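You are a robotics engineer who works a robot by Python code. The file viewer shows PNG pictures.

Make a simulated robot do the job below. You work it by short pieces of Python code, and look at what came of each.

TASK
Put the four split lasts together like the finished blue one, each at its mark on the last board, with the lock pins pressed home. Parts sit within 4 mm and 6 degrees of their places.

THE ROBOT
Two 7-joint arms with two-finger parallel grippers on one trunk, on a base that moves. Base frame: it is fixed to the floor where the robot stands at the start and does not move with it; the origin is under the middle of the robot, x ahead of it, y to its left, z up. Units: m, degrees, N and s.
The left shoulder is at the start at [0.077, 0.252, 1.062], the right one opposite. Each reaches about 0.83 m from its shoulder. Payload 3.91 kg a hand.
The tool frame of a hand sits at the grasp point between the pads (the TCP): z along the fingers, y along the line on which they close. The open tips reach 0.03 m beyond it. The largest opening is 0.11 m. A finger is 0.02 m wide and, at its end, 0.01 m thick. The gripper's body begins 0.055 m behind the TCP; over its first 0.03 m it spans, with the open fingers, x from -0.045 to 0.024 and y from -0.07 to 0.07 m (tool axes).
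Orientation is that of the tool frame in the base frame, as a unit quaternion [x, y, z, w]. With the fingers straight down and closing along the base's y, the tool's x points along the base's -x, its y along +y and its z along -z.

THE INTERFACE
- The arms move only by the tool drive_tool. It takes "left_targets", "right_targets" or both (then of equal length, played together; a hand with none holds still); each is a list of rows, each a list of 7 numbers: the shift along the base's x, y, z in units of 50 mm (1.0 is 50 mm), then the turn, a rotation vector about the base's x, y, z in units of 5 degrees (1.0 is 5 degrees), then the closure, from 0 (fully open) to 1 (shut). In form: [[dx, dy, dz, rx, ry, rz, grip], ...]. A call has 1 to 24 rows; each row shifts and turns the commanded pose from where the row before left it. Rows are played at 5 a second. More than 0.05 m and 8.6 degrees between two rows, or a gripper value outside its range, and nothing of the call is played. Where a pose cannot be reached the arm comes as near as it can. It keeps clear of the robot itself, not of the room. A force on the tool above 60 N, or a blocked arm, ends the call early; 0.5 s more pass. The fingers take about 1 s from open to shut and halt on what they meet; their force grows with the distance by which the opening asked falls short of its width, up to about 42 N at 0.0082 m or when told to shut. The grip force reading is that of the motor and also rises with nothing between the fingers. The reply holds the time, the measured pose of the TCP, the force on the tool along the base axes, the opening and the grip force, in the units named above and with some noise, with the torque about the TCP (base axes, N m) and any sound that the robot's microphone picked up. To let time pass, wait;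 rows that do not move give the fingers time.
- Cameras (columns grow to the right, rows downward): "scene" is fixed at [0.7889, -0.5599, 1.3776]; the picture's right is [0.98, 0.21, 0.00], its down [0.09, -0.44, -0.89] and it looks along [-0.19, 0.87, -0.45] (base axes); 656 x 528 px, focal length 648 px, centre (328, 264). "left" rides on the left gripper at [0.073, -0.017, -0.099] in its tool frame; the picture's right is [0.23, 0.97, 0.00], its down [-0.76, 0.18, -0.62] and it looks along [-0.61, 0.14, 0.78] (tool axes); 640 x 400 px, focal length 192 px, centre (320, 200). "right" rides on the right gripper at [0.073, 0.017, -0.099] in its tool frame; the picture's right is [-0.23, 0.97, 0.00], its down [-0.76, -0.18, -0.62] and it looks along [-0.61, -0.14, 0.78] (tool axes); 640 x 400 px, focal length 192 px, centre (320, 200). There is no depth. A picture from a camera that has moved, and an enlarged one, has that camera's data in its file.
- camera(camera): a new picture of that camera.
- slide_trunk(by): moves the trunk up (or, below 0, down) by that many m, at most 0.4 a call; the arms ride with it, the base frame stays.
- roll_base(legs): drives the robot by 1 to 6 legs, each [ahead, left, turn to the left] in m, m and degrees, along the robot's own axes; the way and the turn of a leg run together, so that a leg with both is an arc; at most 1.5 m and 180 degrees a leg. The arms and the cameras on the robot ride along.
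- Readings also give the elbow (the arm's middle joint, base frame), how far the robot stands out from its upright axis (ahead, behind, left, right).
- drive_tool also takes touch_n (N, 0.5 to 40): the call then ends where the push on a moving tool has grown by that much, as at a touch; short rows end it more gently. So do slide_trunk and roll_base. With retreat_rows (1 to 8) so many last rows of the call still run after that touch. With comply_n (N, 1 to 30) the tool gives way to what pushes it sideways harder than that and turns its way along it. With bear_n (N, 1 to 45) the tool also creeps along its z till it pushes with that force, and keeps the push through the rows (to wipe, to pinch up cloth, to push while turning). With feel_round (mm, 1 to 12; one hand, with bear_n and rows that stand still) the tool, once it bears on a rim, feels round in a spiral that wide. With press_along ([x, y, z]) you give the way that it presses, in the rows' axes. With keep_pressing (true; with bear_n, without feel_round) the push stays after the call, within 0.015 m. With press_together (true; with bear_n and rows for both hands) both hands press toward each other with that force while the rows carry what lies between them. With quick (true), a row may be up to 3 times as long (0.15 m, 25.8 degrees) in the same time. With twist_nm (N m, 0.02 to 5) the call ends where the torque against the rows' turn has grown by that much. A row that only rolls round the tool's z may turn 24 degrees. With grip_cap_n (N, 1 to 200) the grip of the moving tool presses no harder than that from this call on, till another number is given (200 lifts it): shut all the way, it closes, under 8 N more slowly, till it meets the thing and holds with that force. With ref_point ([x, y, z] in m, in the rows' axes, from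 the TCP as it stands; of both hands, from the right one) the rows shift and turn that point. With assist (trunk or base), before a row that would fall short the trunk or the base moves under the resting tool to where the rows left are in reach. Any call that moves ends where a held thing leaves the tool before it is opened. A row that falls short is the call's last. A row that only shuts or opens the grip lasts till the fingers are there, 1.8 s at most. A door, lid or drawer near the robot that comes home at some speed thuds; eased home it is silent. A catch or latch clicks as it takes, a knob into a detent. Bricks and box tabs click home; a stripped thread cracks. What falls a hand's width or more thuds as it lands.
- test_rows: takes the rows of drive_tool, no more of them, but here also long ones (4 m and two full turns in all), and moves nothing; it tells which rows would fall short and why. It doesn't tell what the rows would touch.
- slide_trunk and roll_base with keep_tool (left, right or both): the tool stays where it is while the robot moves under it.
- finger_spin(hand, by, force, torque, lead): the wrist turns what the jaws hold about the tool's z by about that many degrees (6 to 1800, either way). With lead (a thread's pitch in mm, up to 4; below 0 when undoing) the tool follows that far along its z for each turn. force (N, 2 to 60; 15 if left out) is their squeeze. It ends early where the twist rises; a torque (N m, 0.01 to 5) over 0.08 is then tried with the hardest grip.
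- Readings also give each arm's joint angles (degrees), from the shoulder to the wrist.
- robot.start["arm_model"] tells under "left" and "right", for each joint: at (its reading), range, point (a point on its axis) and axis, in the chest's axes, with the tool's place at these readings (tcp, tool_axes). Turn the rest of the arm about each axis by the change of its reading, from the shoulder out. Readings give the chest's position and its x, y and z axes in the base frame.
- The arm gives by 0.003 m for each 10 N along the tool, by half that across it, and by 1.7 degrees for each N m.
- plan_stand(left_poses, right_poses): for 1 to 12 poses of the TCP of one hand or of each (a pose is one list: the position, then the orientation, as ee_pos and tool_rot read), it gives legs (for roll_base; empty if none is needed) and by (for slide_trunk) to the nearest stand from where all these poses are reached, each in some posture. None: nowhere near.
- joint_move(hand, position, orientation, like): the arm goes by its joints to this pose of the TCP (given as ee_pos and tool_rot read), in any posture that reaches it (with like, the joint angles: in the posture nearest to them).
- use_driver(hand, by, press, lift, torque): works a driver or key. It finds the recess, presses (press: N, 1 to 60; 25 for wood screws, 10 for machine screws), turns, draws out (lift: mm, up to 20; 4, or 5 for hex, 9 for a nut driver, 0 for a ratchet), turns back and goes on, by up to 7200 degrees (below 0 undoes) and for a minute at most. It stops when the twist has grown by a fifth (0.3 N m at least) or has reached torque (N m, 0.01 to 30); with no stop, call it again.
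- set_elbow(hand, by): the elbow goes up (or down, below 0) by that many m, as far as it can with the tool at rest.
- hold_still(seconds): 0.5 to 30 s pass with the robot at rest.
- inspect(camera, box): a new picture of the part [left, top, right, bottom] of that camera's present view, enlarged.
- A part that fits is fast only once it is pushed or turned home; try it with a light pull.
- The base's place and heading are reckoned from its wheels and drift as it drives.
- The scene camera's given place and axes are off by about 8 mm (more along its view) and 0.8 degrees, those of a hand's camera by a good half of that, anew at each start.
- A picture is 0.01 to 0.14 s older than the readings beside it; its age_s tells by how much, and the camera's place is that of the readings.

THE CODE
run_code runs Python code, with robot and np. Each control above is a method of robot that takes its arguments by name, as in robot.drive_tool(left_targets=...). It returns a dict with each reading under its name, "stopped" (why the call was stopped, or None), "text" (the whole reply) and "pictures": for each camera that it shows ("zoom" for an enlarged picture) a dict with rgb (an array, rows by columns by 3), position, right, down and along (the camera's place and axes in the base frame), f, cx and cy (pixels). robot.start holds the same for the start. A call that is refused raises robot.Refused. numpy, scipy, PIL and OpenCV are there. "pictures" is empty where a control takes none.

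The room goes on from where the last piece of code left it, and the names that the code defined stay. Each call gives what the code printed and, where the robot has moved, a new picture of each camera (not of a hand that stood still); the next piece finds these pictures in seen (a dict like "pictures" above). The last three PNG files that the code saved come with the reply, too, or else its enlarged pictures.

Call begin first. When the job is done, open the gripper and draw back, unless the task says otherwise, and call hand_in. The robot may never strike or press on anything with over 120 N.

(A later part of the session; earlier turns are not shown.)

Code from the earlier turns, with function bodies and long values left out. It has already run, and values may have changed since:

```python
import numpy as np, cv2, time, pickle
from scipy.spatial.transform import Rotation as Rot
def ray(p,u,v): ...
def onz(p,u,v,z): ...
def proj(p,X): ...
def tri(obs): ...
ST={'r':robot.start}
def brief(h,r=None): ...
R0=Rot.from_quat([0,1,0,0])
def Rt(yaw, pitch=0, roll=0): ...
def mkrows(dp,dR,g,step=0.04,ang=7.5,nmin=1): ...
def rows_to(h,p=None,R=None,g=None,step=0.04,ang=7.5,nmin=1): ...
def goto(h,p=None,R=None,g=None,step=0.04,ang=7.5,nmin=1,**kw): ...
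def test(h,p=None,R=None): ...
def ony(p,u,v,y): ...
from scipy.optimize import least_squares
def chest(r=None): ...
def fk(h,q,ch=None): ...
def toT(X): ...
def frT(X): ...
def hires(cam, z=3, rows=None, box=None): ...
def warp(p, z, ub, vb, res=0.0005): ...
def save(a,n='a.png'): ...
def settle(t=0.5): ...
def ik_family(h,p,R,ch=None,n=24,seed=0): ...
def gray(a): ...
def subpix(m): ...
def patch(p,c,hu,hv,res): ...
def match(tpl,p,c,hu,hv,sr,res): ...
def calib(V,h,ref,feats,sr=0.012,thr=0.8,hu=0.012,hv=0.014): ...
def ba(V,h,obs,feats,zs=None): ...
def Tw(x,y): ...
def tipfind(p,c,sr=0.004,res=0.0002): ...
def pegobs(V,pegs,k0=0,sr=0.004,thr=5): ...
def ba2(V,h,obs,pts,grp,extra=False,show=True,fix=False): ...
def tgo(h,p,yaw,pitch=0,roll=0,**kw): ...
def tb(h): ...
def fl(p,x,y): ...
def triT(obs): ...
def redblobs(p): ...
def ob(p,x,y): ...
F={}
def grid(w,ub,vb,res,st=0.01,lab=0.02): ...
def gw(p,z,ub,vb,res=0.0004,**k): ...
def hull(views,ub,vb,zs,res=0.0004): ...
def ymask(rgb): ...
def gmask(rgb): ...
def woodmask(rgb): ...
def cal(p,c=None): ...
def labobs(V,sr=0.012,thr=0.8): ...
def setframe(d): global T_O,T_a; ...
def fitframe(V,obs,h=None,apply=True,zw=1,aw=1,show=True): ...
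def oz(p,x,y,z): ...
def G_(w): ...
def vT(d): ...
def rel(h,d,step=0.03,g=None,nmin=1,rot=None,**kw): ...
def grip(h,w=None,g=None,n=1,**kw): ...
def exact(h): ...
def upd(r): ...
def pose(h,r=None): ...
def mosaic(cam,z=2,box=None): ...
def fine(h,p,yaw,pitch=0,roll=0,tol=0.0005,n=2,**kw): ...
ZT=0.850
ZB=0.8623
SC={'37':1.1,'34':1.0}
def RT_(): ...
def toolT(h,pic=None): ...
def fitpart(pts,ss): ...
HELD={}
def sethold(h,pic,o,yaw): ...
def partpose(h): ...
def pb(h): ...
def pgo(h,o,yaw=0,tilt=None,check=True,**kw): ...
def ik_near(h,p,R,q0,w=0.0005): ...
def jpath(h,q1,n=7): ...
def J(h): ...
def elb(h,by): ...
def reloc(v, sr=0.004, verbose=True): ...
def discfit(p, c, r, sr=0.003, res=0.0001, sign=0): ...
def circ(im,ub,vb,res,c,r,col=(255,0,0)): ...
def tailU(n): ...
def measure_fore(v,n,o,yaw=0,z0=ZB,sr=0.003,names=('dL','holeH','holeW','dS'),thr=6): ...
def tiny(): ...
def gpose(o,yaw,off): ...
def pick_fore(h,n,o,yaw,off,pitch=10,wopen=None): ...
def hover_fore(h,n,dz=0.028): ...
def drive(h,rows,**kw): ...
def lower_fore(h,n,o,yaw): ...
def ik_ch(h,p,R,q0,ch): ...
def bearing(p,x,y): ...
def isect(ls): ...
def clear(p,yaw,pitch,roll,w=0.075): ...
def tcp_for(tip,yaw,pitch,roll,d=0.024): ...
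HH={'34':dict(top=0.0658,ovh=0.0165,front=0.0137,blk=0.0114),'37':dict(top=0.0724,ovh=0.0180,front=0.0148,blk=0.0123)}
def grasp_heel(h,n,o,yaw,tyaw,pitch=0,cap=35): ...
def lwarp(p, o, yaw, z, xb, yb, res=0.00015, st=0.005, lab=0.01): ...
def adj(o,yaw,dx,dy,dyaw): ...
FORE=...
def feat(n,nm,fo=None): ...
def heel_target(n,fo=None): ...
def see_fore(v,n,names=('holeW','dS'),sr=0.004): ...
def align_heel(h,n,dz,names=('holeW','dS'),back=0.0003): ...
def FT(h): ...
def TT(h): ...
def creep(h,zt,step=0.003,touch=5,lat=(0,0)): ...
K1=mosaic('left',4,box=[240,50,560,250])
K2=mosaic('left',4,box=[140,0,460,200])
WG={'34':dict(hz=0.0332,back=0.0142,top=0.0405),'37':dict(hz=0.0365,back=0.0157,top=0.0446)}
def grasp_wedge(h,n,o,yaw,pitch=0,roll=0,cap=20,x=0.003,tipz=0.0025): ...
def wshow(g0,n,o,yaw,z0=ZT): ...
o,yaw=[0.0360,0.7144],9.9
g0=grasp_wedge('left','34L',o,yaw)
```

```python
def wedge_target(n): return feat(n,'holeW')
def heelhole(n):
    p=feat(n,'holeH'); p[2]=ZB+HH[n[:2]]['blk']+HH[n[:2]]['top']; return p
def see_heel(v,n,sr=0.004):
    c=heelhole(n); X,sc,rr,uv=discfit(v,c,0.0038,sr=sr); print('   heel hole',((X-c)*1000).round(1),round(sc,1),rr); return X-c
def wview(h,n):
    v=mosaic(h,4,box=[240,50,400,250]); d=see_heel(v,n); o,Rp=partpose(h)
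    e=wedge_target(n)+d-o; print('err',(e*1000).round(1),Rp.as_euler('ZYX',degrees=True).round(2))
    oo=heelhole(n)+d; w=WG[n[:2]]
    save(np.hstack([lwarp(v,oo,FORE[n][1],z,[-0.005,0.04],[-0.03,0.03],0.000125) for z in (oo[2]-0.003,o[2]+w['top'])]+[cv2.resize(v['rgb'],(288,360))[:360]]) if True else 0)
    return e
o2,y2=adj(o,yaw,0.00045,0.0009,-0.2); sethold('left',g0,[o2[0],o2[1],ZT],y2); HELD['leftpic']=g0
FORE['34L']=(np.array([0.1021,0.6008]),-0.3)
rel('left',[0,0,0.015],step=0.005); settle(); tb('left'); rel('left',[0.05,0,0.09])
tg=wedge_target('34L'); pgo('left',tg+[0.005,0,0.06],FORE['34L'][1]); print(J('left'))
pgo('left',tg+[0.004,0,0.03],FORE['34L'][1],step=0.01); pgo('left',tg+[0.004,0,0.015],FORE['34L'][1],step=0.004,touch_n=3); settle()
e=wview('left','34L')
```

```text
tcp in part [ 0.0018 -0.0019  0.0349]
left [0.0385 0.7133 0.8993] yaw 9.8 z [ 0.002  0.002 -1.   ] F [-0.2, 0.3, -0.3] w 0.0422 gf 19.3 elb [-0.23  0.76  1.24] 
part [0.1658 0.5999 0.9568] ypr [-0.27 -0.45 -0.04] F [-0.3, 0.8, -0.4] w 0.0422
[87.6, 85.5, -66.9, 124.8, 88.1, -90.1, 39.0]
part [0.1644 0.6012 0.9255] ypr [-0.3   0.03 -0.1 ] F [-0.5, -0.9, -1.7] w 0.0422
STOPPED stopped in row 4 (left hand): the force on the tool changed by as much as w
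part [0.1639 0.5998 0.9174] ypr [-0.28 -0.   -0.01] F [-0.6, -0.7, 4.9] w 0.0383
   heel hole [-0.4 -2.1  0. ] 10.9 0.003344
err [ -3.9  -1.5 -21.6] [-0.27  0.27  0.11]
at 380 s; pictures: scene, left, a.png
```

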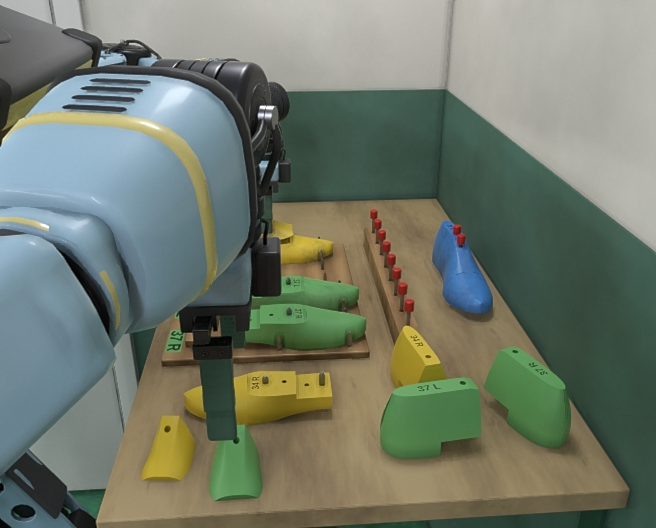

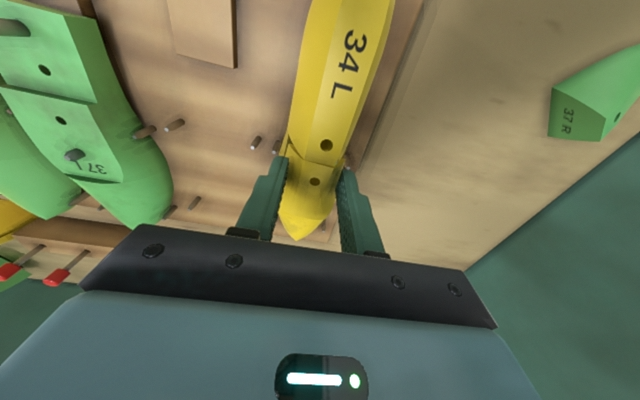

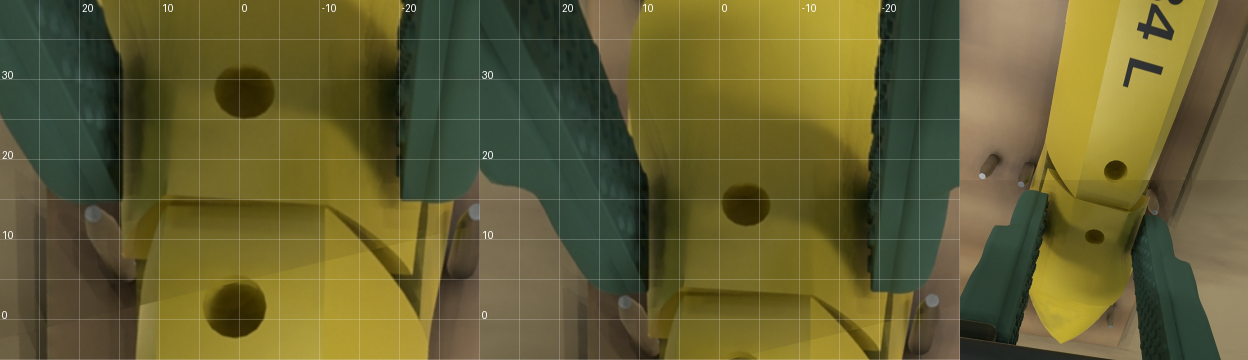

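```python
tb('left'); print(FT('left'),TT('left'))
v=mosaic('left',5,box=[256,110,384,260]); save(v['rgb'],'a.png')
s=robot.inspect(camera='scene',box=[240,180,350,270])['pictures']['zoom']; save(s['rgb'],'b.png')
```

```text
left [0.1662 0.5979 0.9529] yaw -0.2 z [-0.005 -0.002 -1.   ] F [0.3, 0.3, 5.7] w 0.0381 gf 19.4 elb [-0.09  0.77  1.17] 
[0.4 0.2 5.7] [ 0.01 -0.06  0.03]
at 380 s; pictures: a.png, b.png
```

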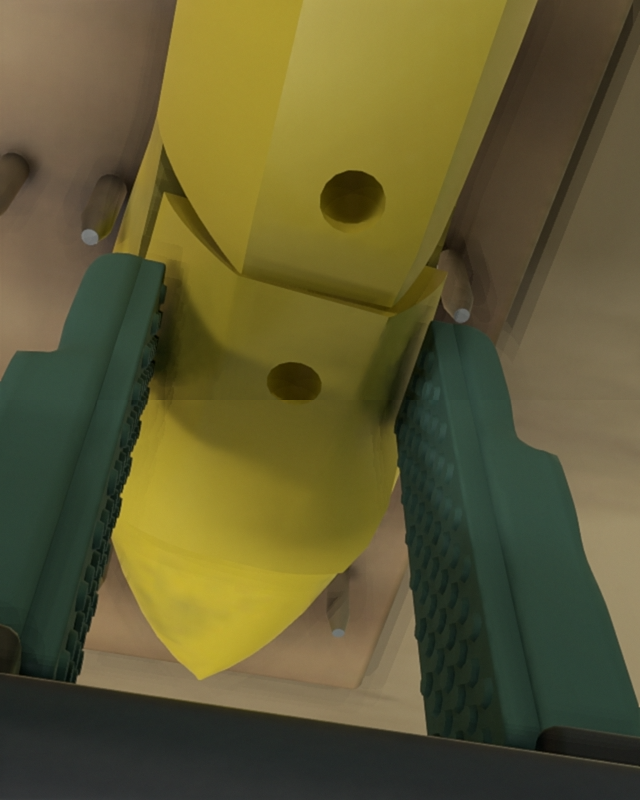

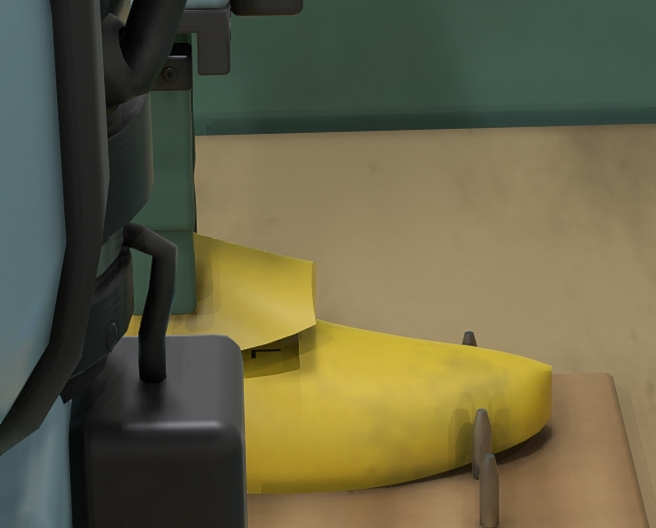

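```python
def wpts(n):
    k=SC[n[:2]]; s=1 if n[2]=='L' else -1
    P=dict(bl=(-0.0142,0.0211,0),br=(-0.0142,-0.0259,0),tl=(-0.0142,0.009,0.0405),tr=(-0.0142,-0.0108,0.0405),hole=(0,0,0.0332),fl=(0.0446,0.0205,0.002),fr=(0.0446,-0.0203,0.002))
    if s<0: P={({'bl':'br','br':'bl','tl':'tr','tr':'tl','fl':'fr','fr':'fl'}.get(a,a)):(b[0],-b[1],b[2]) for a,b in P.items()}
    return {a:np.array(b)*k for a,b in P.items()}
def pnp(obsl,P,o0,yaw0=0):
    def res(x):
        R=Rot.from_euler('ZYX',x[3:],degrees=True); r=[]
        for v,ob_ in obsl:
            for a,uv in ob_.items(): r+=list(proj(cal(v),frT(x[:3]+R.apply(P[a])))[0]-uv)
        return r
    s=least_squares(res,np.r_[o0,yaw0,0,0],x_scale=[.001]*3+[1]*3); print('pose',s.x,'res',s.fun.round(1)); return s.x
x=pnp([(v,dict(br=(165,192),bl=(445,272),tr=(240,275),tl=(390,312),hole=(294,382),fr=(112,535),fl=(345,573)))],wpts('34L'),tg)
print(tg, see_heel(v,'34L',0.003)); print(discfit(v,heelhole('34L'),0.0042,sr=0.003))
tiny()
```

```text
pose [  0.1678   0.5989   0.9061  -2.9657 -14.3679   3.0755] res [-5.4  0.4 -2.4 -0.4 -2.  -3.4  4.4  2.2  0.3  1.2  9.8 -6.3 -5.   6.7]
   heel hole [-0.4 -2.1  0. ] 10.5 0.003344
[0.1607 0.6005 0.8965] [-0.0004 -0.0021  0.    ]
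(array([0.1325, 0.5987, 0.9395]), np.float64(9.983321059689771), np.float64(0.0036959999999999996), array([352.2094, 201.3811]))
at 380 s; pictures: z.png
```

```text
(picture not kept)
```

```python
def vwarp(p,o,yaw,x0,yb,zb_,res=0.000125):
    zs=np.arange(zb_[1],zb_[0],-res)-res/2; ys=np.arange(yb[1],yb[0],-res)-res/2
    ZZ,YY=np.meshgrid(zs,ys,indexing='ij'); L_=np.stack([np.full(ZZ.size,x0),YY.ravel(),ZZ.ravel()],1)
    X=frT(Rot.from_euler('z',yaw,degrees=True).apply(L_)+o); q=proj(cal(p),X)-0.5
    w=cv2.remap(p['rgb'],q[:,0].reshape(ZZ.shape).astype('f'),q[:,1].reshape(ZZ.shape).astype('f'),cv2.INTER_LINEAR)
    return grid(w,zb_,yb,res,0.005,0.01)
a=vwarp(g0,[o2[0],o2[1],ZT],y2,-0.0142,[-0.035,0.035],[-0.005,0.05])
b=lwarp(K1,o2,y2,ZT+0.001,[-0.02,0.05],[-0.04,0.035],0.00016)
save(np.hstack([a[:437],b[:437]]),'a.png')
s=robot.inspect(camera='scene',box=[135,405,275,510])['pictures']['zoom']; save(s['rgb'],'b.png')
```

```text
at 380 s; pictures: a.png, b.png
```

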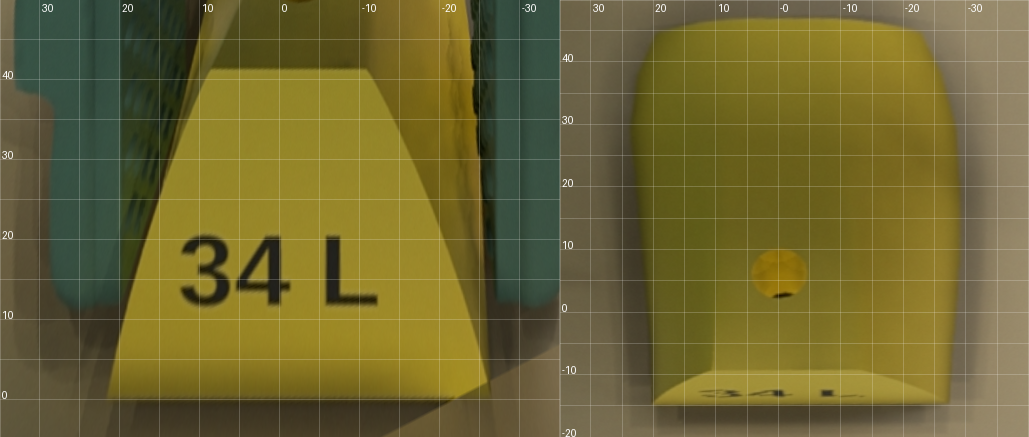

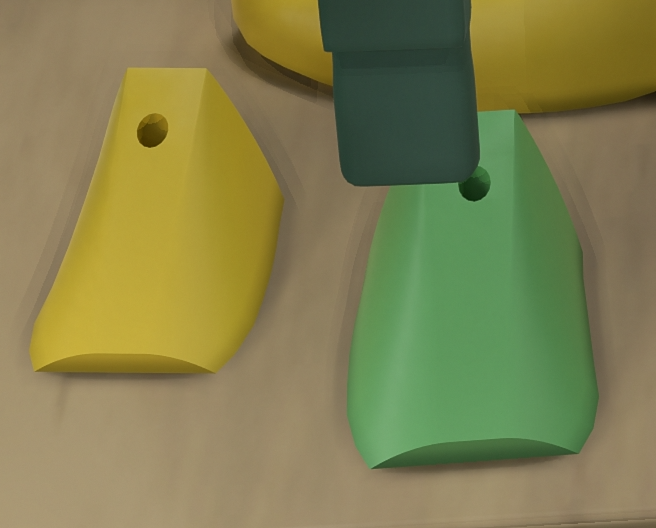

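```python
for i in range(3):
    rel('left',[0,0,0.0015]); settle(); tb('left')
v2=mosaic('left',5,box=[256,110,384,260]); s=robot.inspect(camera='scene',box=[240,180,350,270])['pictures']['zoom']
save(np.hstack([v2['rgb'][100:700],cv2.resize(s['rgb'],(745,600))]))
```

```text
left [0.1657 0.5976 0.9539] yaw -0.2 z [-0.004 -0.004 -1.   ] F [-0.9, -1.7, 5.6] w 0.0359 gf 16.0 elb [-0.09  0.77  1.17] 
left [0.1665 0.5972 0.9559] yaw -0.2 z [-0.003 -0.003 -1.   ] F [-1.0, -0.3, 4.5] w 0.0343 gf 18.0 elb [-0.09  0.77  1.17] 
left [0.1665 0.5981 0.9577] yaw -0.1 z [ 0.001 -0.003 -1.   ] F [-0.9, -0.2, 7.0] w 0.032 gf 18.8 elb [-0.09  0.77  1.17]
at 384 s; pictures: scene, left, a.png
```

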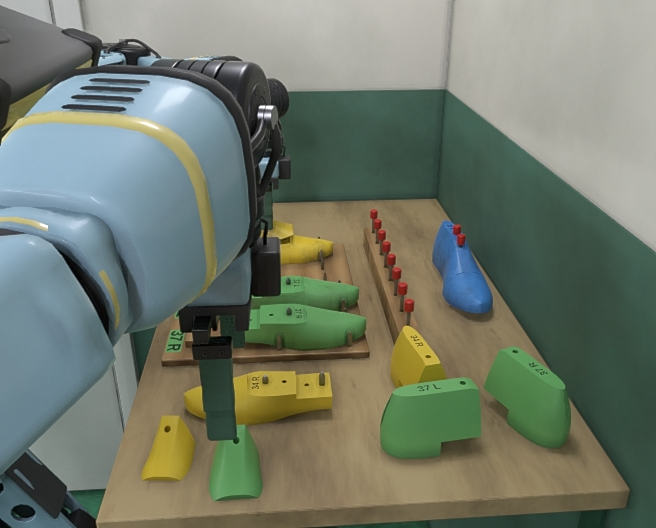

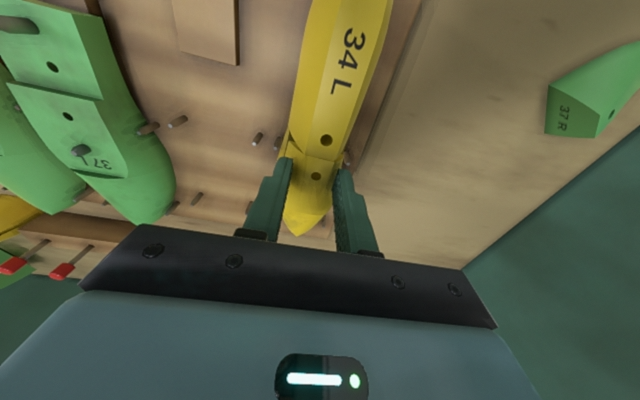

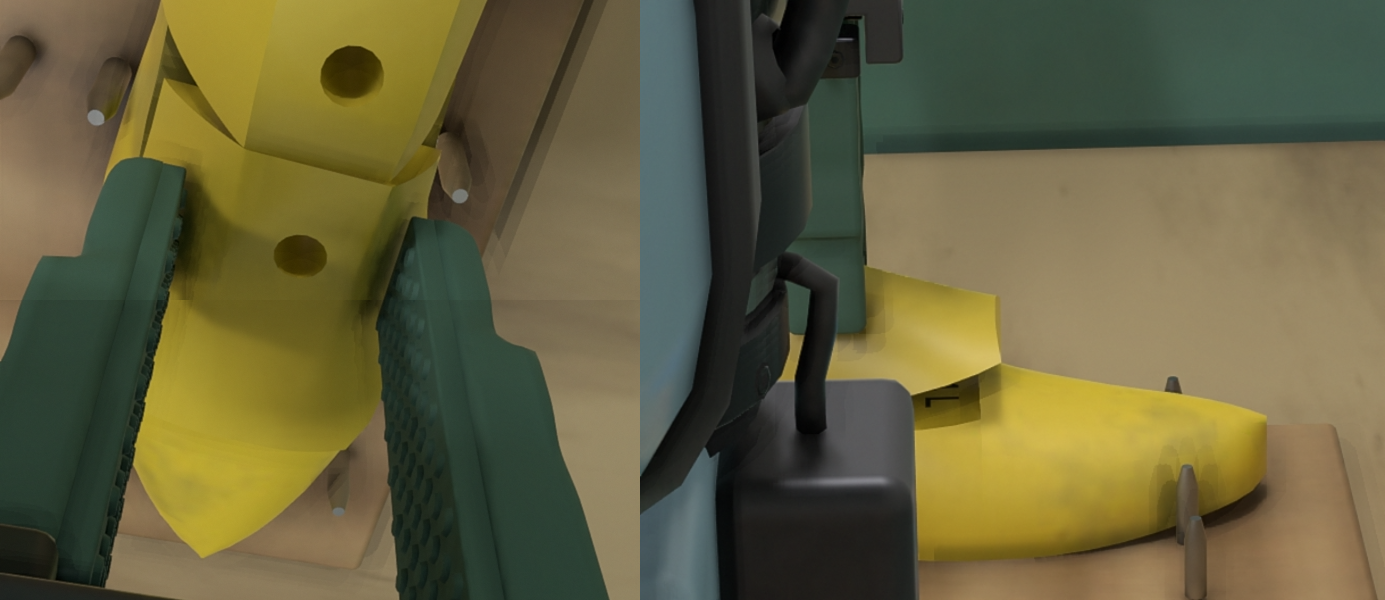

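```python
grip('left',0.036); grip('left',0.042); grip('left',0.066,n=2); tb('left')
rel('left',[0,0,0.04],step=0.01)
tgo('left',[0.22,0.61,0.975],0,0); settle(); Wa=reloc(mosaic('left',2)); Wa4=mosaic('left',4,box=[240,0,400,200])
tgo('left',[0.17,0.615,0.975],-75,0); settle(); Wb=reloc(mosaic('left',2)); Wb4=mosaic('left',4,box=[240,50,400,250])
def samepose(v4,vr):
    z=dict(vr); z.update({k:v4[k] for k in ('rgb','f','cx','cy')}); return z
Wa4=samepose(Wa4,Wa); Wb4=samepose(Wb4,Wb)
save(np.hstack([Wa4['rgb'],Wb4['rgb']]))
```

```text
left [0.1667 0.5983 0.9581] yaw -0.1 z [ 0.004 -0.006 -1.   ] F [-0.3, 1.1, -0.4] w 0.0662 gf 0.0 elb [-0.09  0.77  1.17] 
left [0.2201 0.6096 0.9756] yaw -0.0 z [-0.001  0.    -1.   ] F [0.3, -0.4, 0.4] w 0.0662 gf 0.0 elb [-0.05  0.76  1.15] 
reloc n 7 [1.4 0.5 0.2] [ 0.18  0.29 -0.13] rms 0.17
left [0.1696 0.615  0.9745] yaw -75.4 z [-0.002  0.003 -1.   ] F [0.0, 0.6, -0.4] w 0.0662 gf 0.0 elb [-0.1   0.77  1.18] 
reloc n 10 [ 1.6 -0.4 -0.2] [ 0.07  0.27 -0.1 ] rms 0.23
at 393 s; pictures: scene, left, a.png
```

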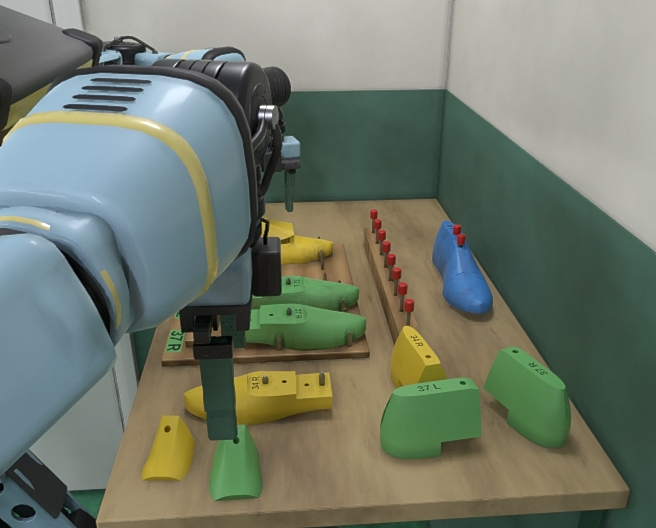

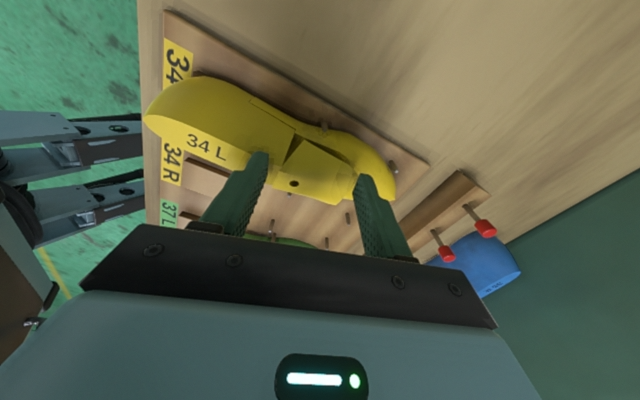

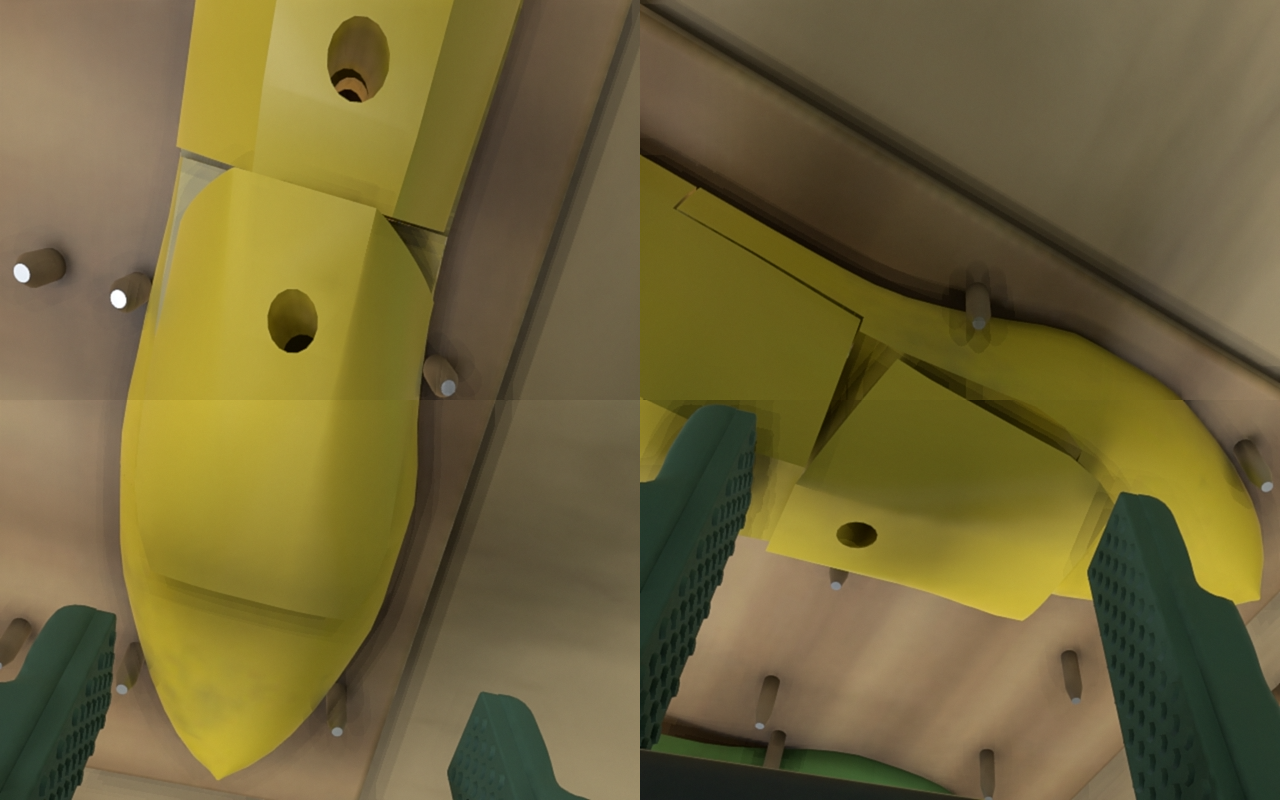

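```python
x=pnp([(Wa4,dict(tr=(233,167),tl=(376,207),bl=(433,297),hole=(292,320),fr=(158,577),fl=(336,619))),(Wb4,dict(bl=(260,359),tl=(158,483),tr=(127,549),hole=(216,534.5),fl=(459,487),fr=(381,620)))],wpts('34L'),tg)
Rw=Rot.from_euler('ZYX',x[3:],degrees=True)
for a,b in wpts('34L').items(): print(a,x[:3]+Rw.apply(b))
for a,p1,p2 in [('tr',(233,167),(127,549)),('tl',(376,207),(158,483)),('bl',(433,297),(260,359)),('hole',(292,320),(216,534.5)),('fr',(158,577),(381,620)),('fl',(336,619),(459,487))]:
    X,e=triT([ob(Wa4,*p1),ob(Wb4,*p2)]); print(a,X,e,Rw.inv().apply(X-x[:3]))
print(discfit(Wa4,heelhole('34L'),0.0038))
tiny()
```

```text
pose [  0.1694   0.6003   0.9029  -0.2505 -15.1059   4.9896] res [-1.3  2.1 -0.2  1.8 -5.3  0.  -0.7  1.1  0.3 -9.  13.2 -6.1 -6.5  0.4 -1.  -4.6 -0.7  0.1  1.5 -2.8 11.3 18.3 -0.5 -2.1]
bl [0.1553 0.6214 0.901 ]
br [0.1561 0.5745 0.897 ]
tl [0.145  0.6058 0.9389]
tr [0.1453 0.5861 0.9372]
hole [0.1607 0.5974 0.9348]
fl [0.2115 0.6204 0.9182]
fr [0.2123 0.5797 0.9147]
tr [0.1453 0.5863 0.9373] [0.2 0.2] [-0.0142 -0.0106  0.0406]
tl [0.1451 0.6058 0.9402] [0.3 0.3] [-0.0137  0.009   0.0417]
bl [0.1557 0.6223 0.9016] [0.7 0.7] [-0.0136  0.0221  0.0004]
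hole [0.1605 0.5975 0.9361] [0. 0.] [0.0001 0.0002 0.0345]
fr [0.2128 0.58   0.9162] [0.7 0.7] [ 0.0455 -0.0199  0.0032]
fl [0.214  0.619  0.9095] [3.2 3.2] [ 0.0447  0.0184 -0.0068]
(array([0.1315, 0.5998, 0.9395]), np.float64(14.330826119067746), np.float64(0.0038), array([358.3748,  60.3801]))
at 393 s; pictures: z.png
```

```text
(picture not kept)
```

```python
def sgo(h,p,R,**kw):
    t=test(h,frT(p),RT_()*R)
    if not t.startswith('every'): print('NOT MOVED',t); return None
    r=goto(h,frT(p),RT_()*R,**kw); tb(h); return r
ow=x[:3]-[0.0015,0,0]; off=np.array([0.015,-0.0026,0.0285]); Rg=Rw*R0; pg=ow+Rw.apply(off); up=Rw.apply([0,0,1])
tgo('left',[0.18,0.60,0.99],-10,0,g=G_(0.064)); sgo('left',pg+up*0.045,Rg); sgo('left',pg+up*0.035,Rg)
r=goto('left',frT(pg),step=0.003,touch_n=2.5); tb('left')
if not r['stopped']:
    grip('left',g=1.0,grip_cap_n=20); grip('left',g=1.0,n=3); tb('left')
    g0=mosaic('left',4,box=[240,50,400,250])
    rel('left',[0.002,0,0.003],step=0.001); settle(); tb('left'); rel('left',[0.003,0,0.004],step=0.002); settle(); tb('left')
    g1=mosaic('left',4,box=[240,50,400,250]); save(np.hstack([g0['rgb'],g1['rgb']]))
```

```text
left [0.1793 0.6002 0.9894] yaw -10.1 z [-0.001  0.002 -1.   ] F [0.3, 0.1, 0.1] w 0.0641 gf 0.0 elb [-0.08  0.77  1.18] 
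left [0.1633 0.5905 0.9769] yaw 1.1 z [ 0.267  0.085 -0.96 ] F [0.2, 0.1, 0.5] w 0.0641 gf 0.1 elb [-0.12  0.77  1.19] 
left [0.1667 0.5929 0.9681] yaw 0.9 z [ 0.259  0.085 -0.962] F [0.2, -0.9, 0.2] w 0.0641 gf 0.1 elb [-0.12  0.77  1.19] 
left [0.1746 0.5954 0.9356] yaw 1.0 z [ 0.258  0.086 -0.962] F [-0.9, 0.6, 0.9] w 0.0641 gf 0.1 elb [-0.11  0.77  1.18] 
left [0.1747 0.5956 0.9342] yaw 1.0 z [ 0.258  0.084 -0.962] F [-0.5, 1.1, 0.5] w 0.0507 gf 20.1 elb [-0.11  0.77  1.18] 
left [0.1778 0.5954 0.937 ] yaw 1.0 z [ 0.258  0.084 -0.962] F [0.4, -0.5, -0.3] w 0.0507 gf 20.5 elb [-0.1   0.77  1.18] 
left [0.1795 0.5938 0.9416] yaw 1.0 z [ 0.258  0.084 -0.962] F [0.9, 0.1, 0.1] w 0.0507 gf 20.0 elb [-0.11  0.77  1.18]
at 405 s; pictures: scene, left, a.png
```

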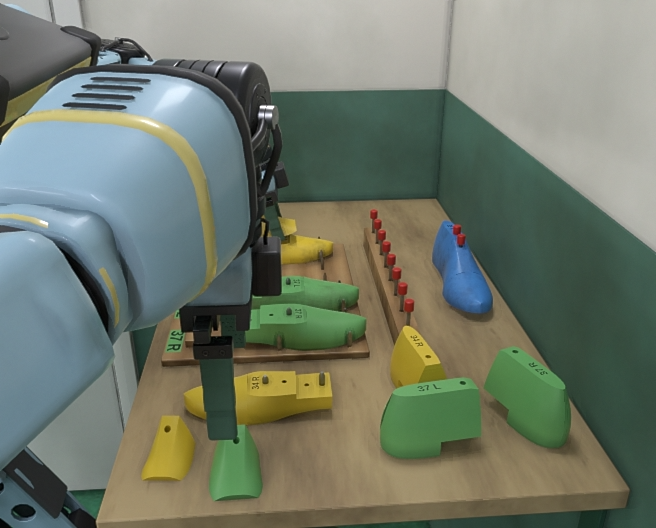

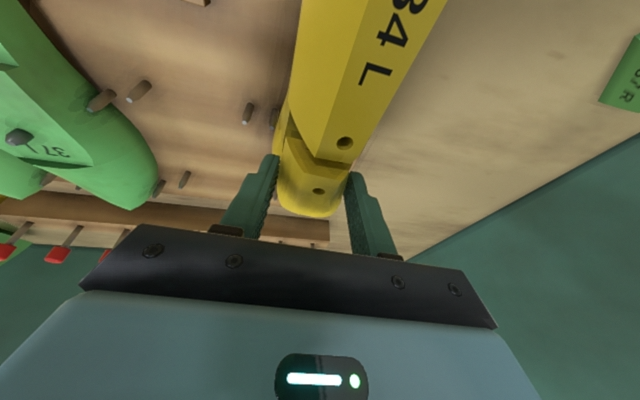

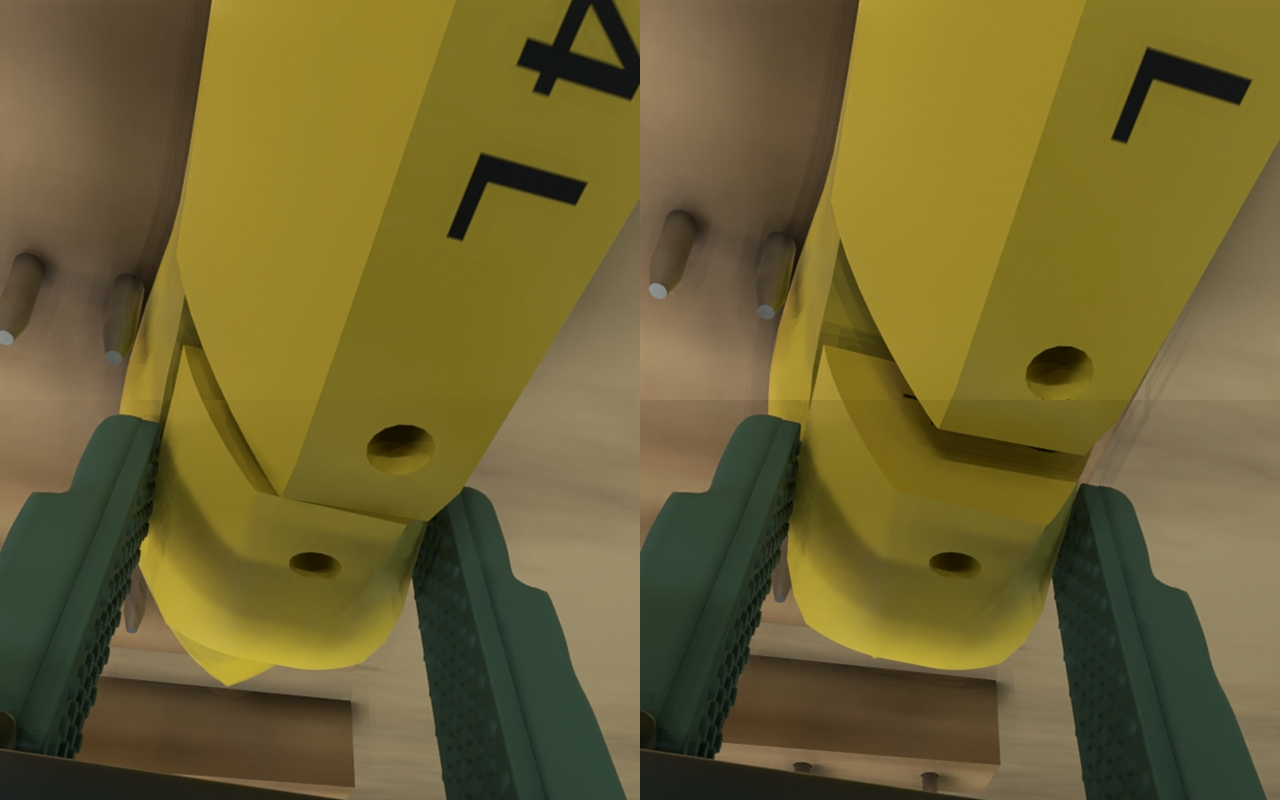

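```python
def sethold6(h,pic,o,Rp):
    p,R=toolT(h,pic); HELD[h]=(Rp.inv().apply(p-np.array(o)),Rp.inv()*R); print('tcp in part',HELD[h][0],(HELD[h][1]*R0.inv()).as_euler('ZYX',degrees=True))
sethold6('left',g0,ow,Rw)
rel('left',[0.004,0,0.03],step=0.008)
pgo('left',tg+[0.010,0,0.06],FORE['34L'][1],ang=4); settle()
g1=mosaic('left',5,box=[256,130,384,210])
def overlay(v,o,Rp,P):
    im=v['rgb'].copy()
    for a,b in P.items():
        q=proj(cal(v),frT(o+Rp.apply(b)))[0]-0.5; cv2.drawMarker(im,(int(round(q[0])),int(round(q[1]))),(255,0,0),cv2.MARKER_CROSS,7); print(a,q.round(1)+0.5,end='; ')
    return im
def wpts(n):
    k=SC[n[:2]]; s=1 if n[2]=='L' else -1
    P=dict(bl=(-0.0142,0.0216,0),br=(-0.0142,-0.0264,0),tl=(-0.0142,0.0088,0.0412),tr=(-0.0142,-0.0108,0.0412),hole=(0,0,0.0340),fl=(0.0450,0.0200,0.0),fr=(0.0450,-0.0203,0.0))
    if s<0: P={({'bl':'br','br':'bl','tl':'tr','tr':'tl','fl':'fr','fr':'fl'}.get(a,a)):(b[0],-b[1],b[2]) for a,b in P.items()}
    return {a:np.array(b)*k for a,b in P.items()}
save(cv2.resize(overlay(g1,*partpose('left'),wpts('34L')),None,fx=2,fy=2))
```

```text
tcp in part [ 0.0148 -0.002   0.0289] [-0.0216  0.096  -0.0661]
part [0.1717 0.6005 0.9574] ypr [-0.08  0.16 -0.02] F [0.0, -0.9, -1.0] w 0.0507
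bl [503.7 100.4]; br [150.3  19.3]; tl [445.2 245.8]; tr [252.9 206.6]; hole [326.1 299.8]; fl [376.2 412.8]; fr [143.1 371.9];
at 407 s; pictures: scene, left, a.png
```

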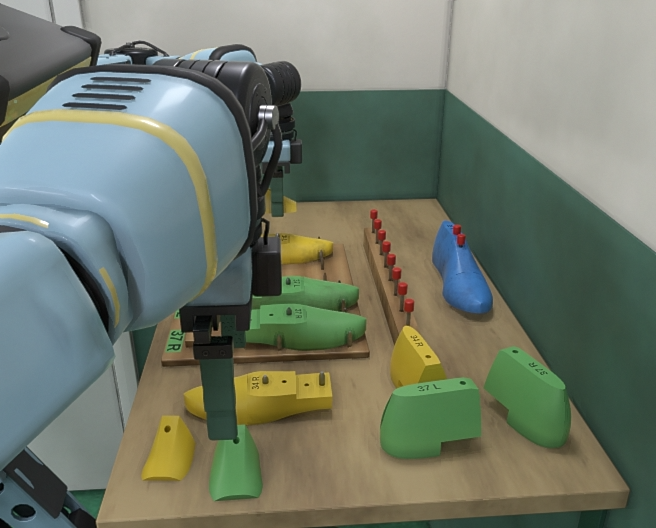

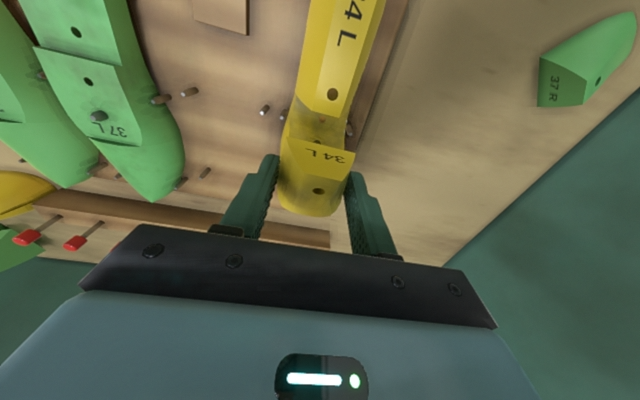

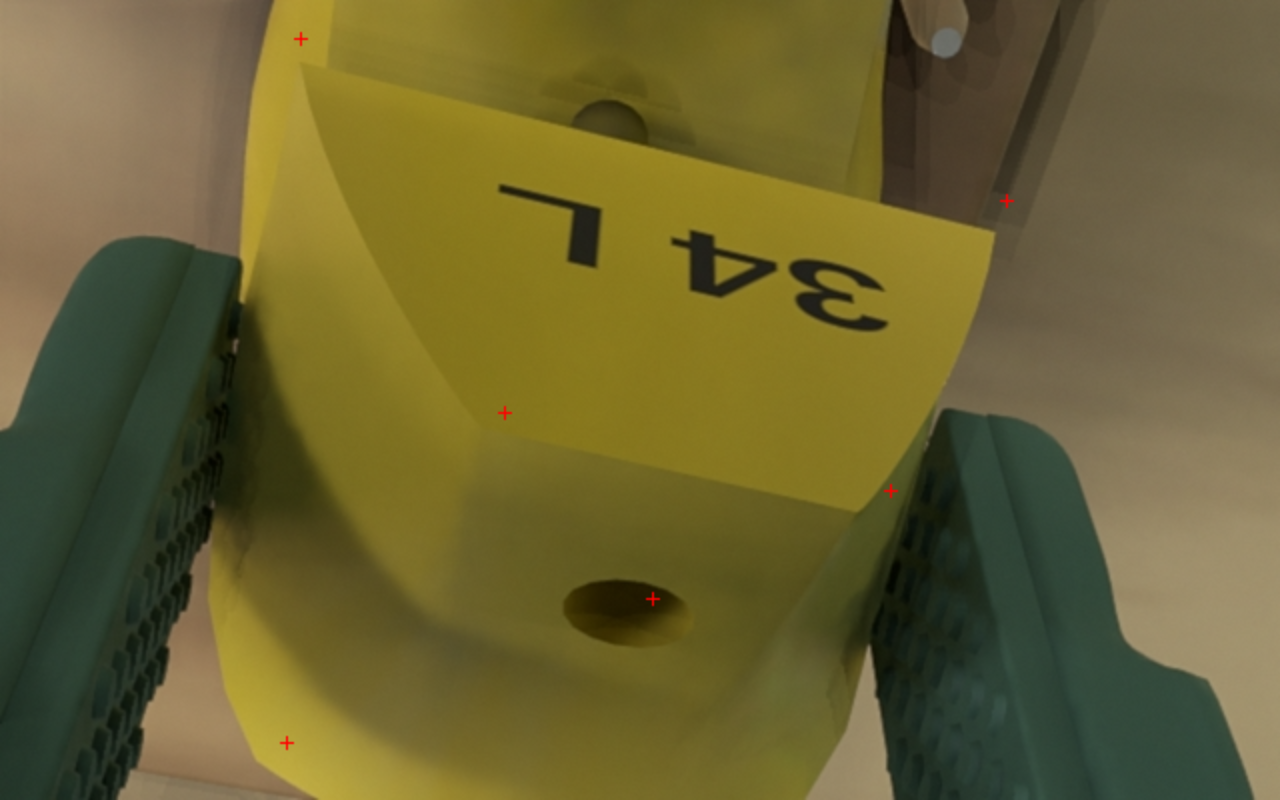

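```python
def refit(h,v,n,ob_,sc=2):
    o,Rp=partpose(h); x0=np.r_[o,Rp.as_euler('ZYX',degrees=True)]; P=wpts(n)
    def res(x):
        R=Rot.from_euler('ZYX',x[3:],degrees=True); r=[]
        for a,uv in ob_.items(): r+=list((proj(cal(v),frT(x[:3]+R.apply(P[a])))[0]-np.array(uv)/sc)/1.5)
        return np.r_[r,(x[2]-x0[2])/0.001,(x[3:]-x0[3:])/3]
    s=least_squares(res,x0,x_scale=[.001]*3+[1]*3); print('change mm',(s.x-x0)[:3]*1000,'deg',(s.x-x0)[3:],'res px',(s.fun[:-4]*1.5).round(1))
    sethold6(h,v,s.x[:3],Rot.from_euler('ZYX',s.x[3:],degrees=True))
refit('left',g1,'34L',dict(br=(302,63),bl=(995,232),tl=(855,512),tr=(484,430),hole=(628,613),fr=(256,760)))
def wview(h,n):
    v=mosaic(h,4,box=[240,50,400,250]); d=see_heel(v,n); o,Rp=partpose(h)
    e=wedge_target(n)+d-o; print('err',(e*1000).round(1),Rp.as_euler('ZYX',degrees=True).round(2),ST['r'][h+'_gripper_width'])
    oo=heelhole(n)+d; w=WG[n[:2]]
    save(np.hstack([lwarp(v,oo,FORE[n][1],z,[-0.005,0.04],[-0.03,0.03],0.000125) for z in (oo[2]-0.002,o[2]+wpts(n)['tl'][2])]+[cv2.resize(v['rgb'],(288,360))[:360]]))
    return e
pgo('left',tg+[0.004,0,0.05],FORE['34L'][1]); pgo('left',tg+[0.003,0,0.014],FORE['34L'][1],step=0.003,touch_n=2.5); settle()
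e=wview('left','34L')
```

```text
change mm [ 2.4107 -0.5215 -0.3581] deg [-1.3793 -1.0156  1.0574] res px [-2.5 -2.2 -2.7  3.   2.9  0.9 -0.5 -2.3 -1.1  1.9  4.2 -1. ]
tcp in part [ 0.0129 -0.0006  0.029 ] [ 1.3369  1.1365 -1.0999]
part [0.1638 0.6002 0.9459] ypr [-0.49  0.05  0.14] F [-0.1, -0.1, -0.5] w 0.0507
part [0.1639 0.5988 0.911 ] ypr [-0.49  0.09  0.2 ] F [-0.2, -0.1, -0.4] w 0.0507
   heel hole [-0.9 -2.4  0. ] 12.9 0.0038
err [ -3.9  -0.6 -14.5] [-0.49  0.08  0.18] 0.0507
at 411 s; pictures: scene, left, a.png
```

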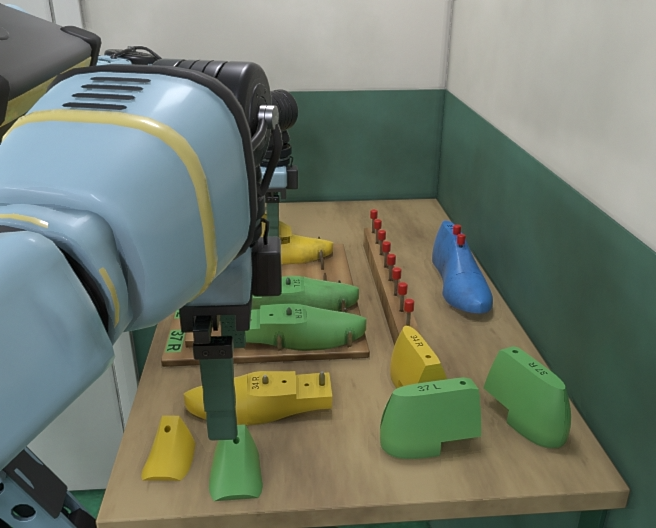

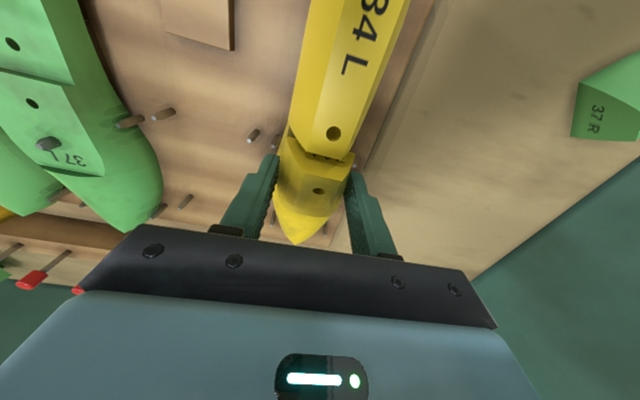

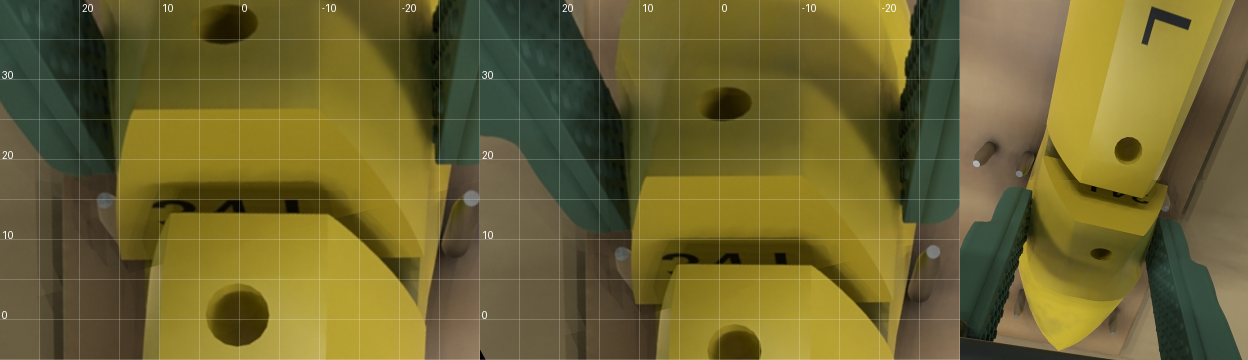

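```python
rel('left',[-0.0038,-0.0005,0],step=0.001,touch_n=2.5); settle(); print(FT('left'))
e=wview('left','34L')
if np.linalg.norm(e[:2])<0.0012:
    creep('left',tg[2]-0.001,touch=4); settle(); print(FT('left')); e=wview('left','34L')
```

```text
[-1.2  0.1 -0.7]
   heel hole [ 0.2 -2.6  0. ] 12.9 0.0038
err [ -0.6  -1.3 -14.4] [-0.44  0.16 -0.31] 0.0507
at 413 s; pictures: scene, left, a.png
```

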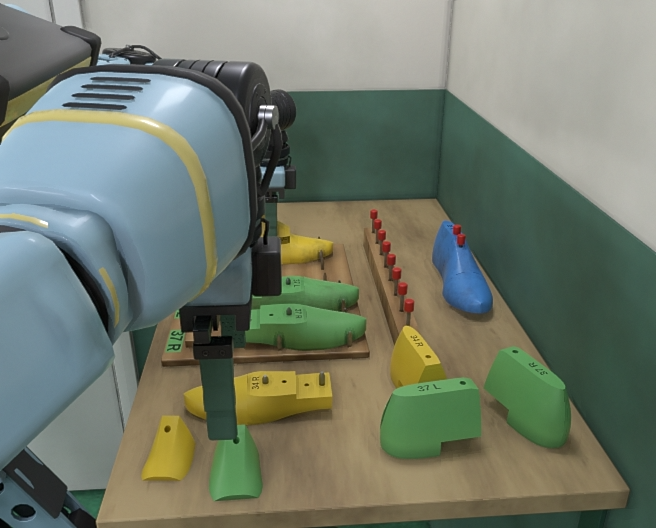

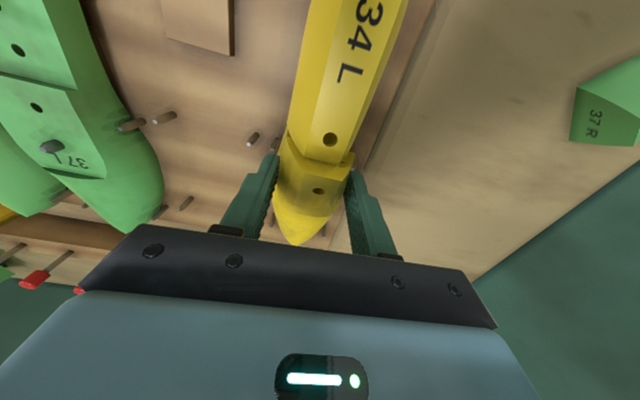

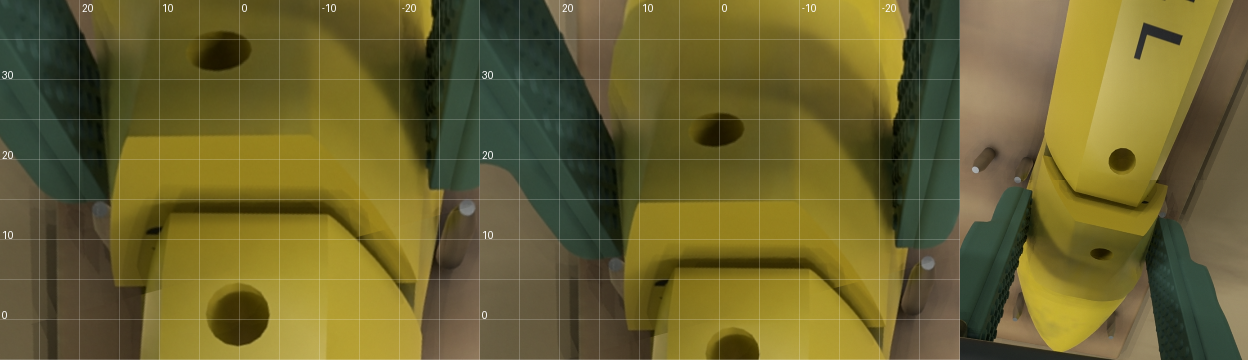

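```python
rel('left',[-0.0005,-0.0009,-0.002],step=0.001,touch_n=3)
creep('left',tg[2]-0.001,touch=4); settle(); print(FT('left')); e=wview('left','34L')
```

```text
[160.1 598.  906. ] F [ 0.3 -0.3 -0.9] T [ 0.03 -0.02  0.01]
   [160.4 597.5 903.3] F [-0.3  0.2 -1.3] T [-0.06  0.02 -0.01]
STOPPED stopped in row 3 (left hand): the force on the tool changed by as much as w
   [160.3 597.6 901.6] F [-0.4  0.4  1.4] T [ 0.05 -0.    0.04]
[-0.2  0.3  0.8]
   heel hole [-0.5 -2.3  0. ] 11.7 0.0038
err [ 0.   0.3 -5.1] [-0.5   0.11 -0.32] 0.0507
at 417 s; pictures: scene, left, a.png
```

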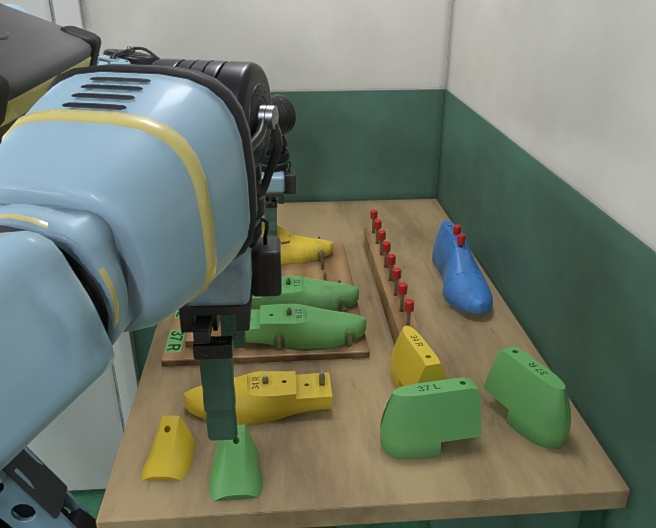

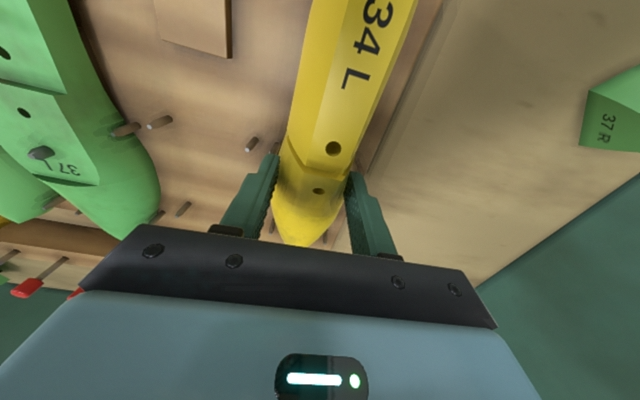

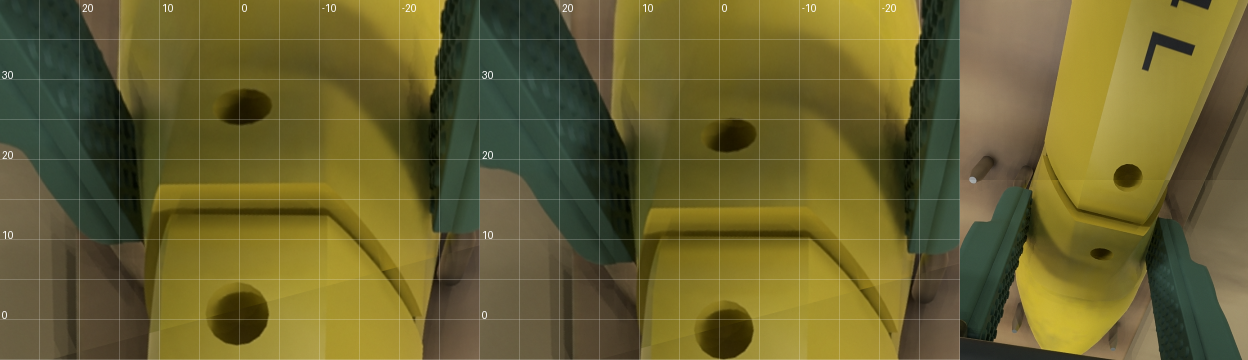

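```python
def meanFT(h,n=4):
    F_=[];T_=[]
    for i in range(n):
        settle(); F_.append(FT(h)); T_.append(TT(h))
    return np.mean(F_,0).round(2),np.mean(T_,0).round(3)
print(meanFT('left'))
rel('left',[0,0,-0.0015],step=0.0005); print(meanFT('left')); pb('left')
s=robot.inspect(camera='scene',box=[250,200,330,265])['pictures']['zoom']; save(s['rgb'])
```

```text
(array([ 0.03, -0.08,  0.15]), array([ 0.05 ,  0.012, -0.002]))
(array([-0.35,  0.18,  2.58]), array([ 0.068, -0.022,  0.012]))
part [0.1601 0.5977 0.901 ] ypr [-0.51  0.1  -0.22] F [-1.0, -0.1, 2.3] w 0.0507
at 422 s; pictures: scene, a.png
```

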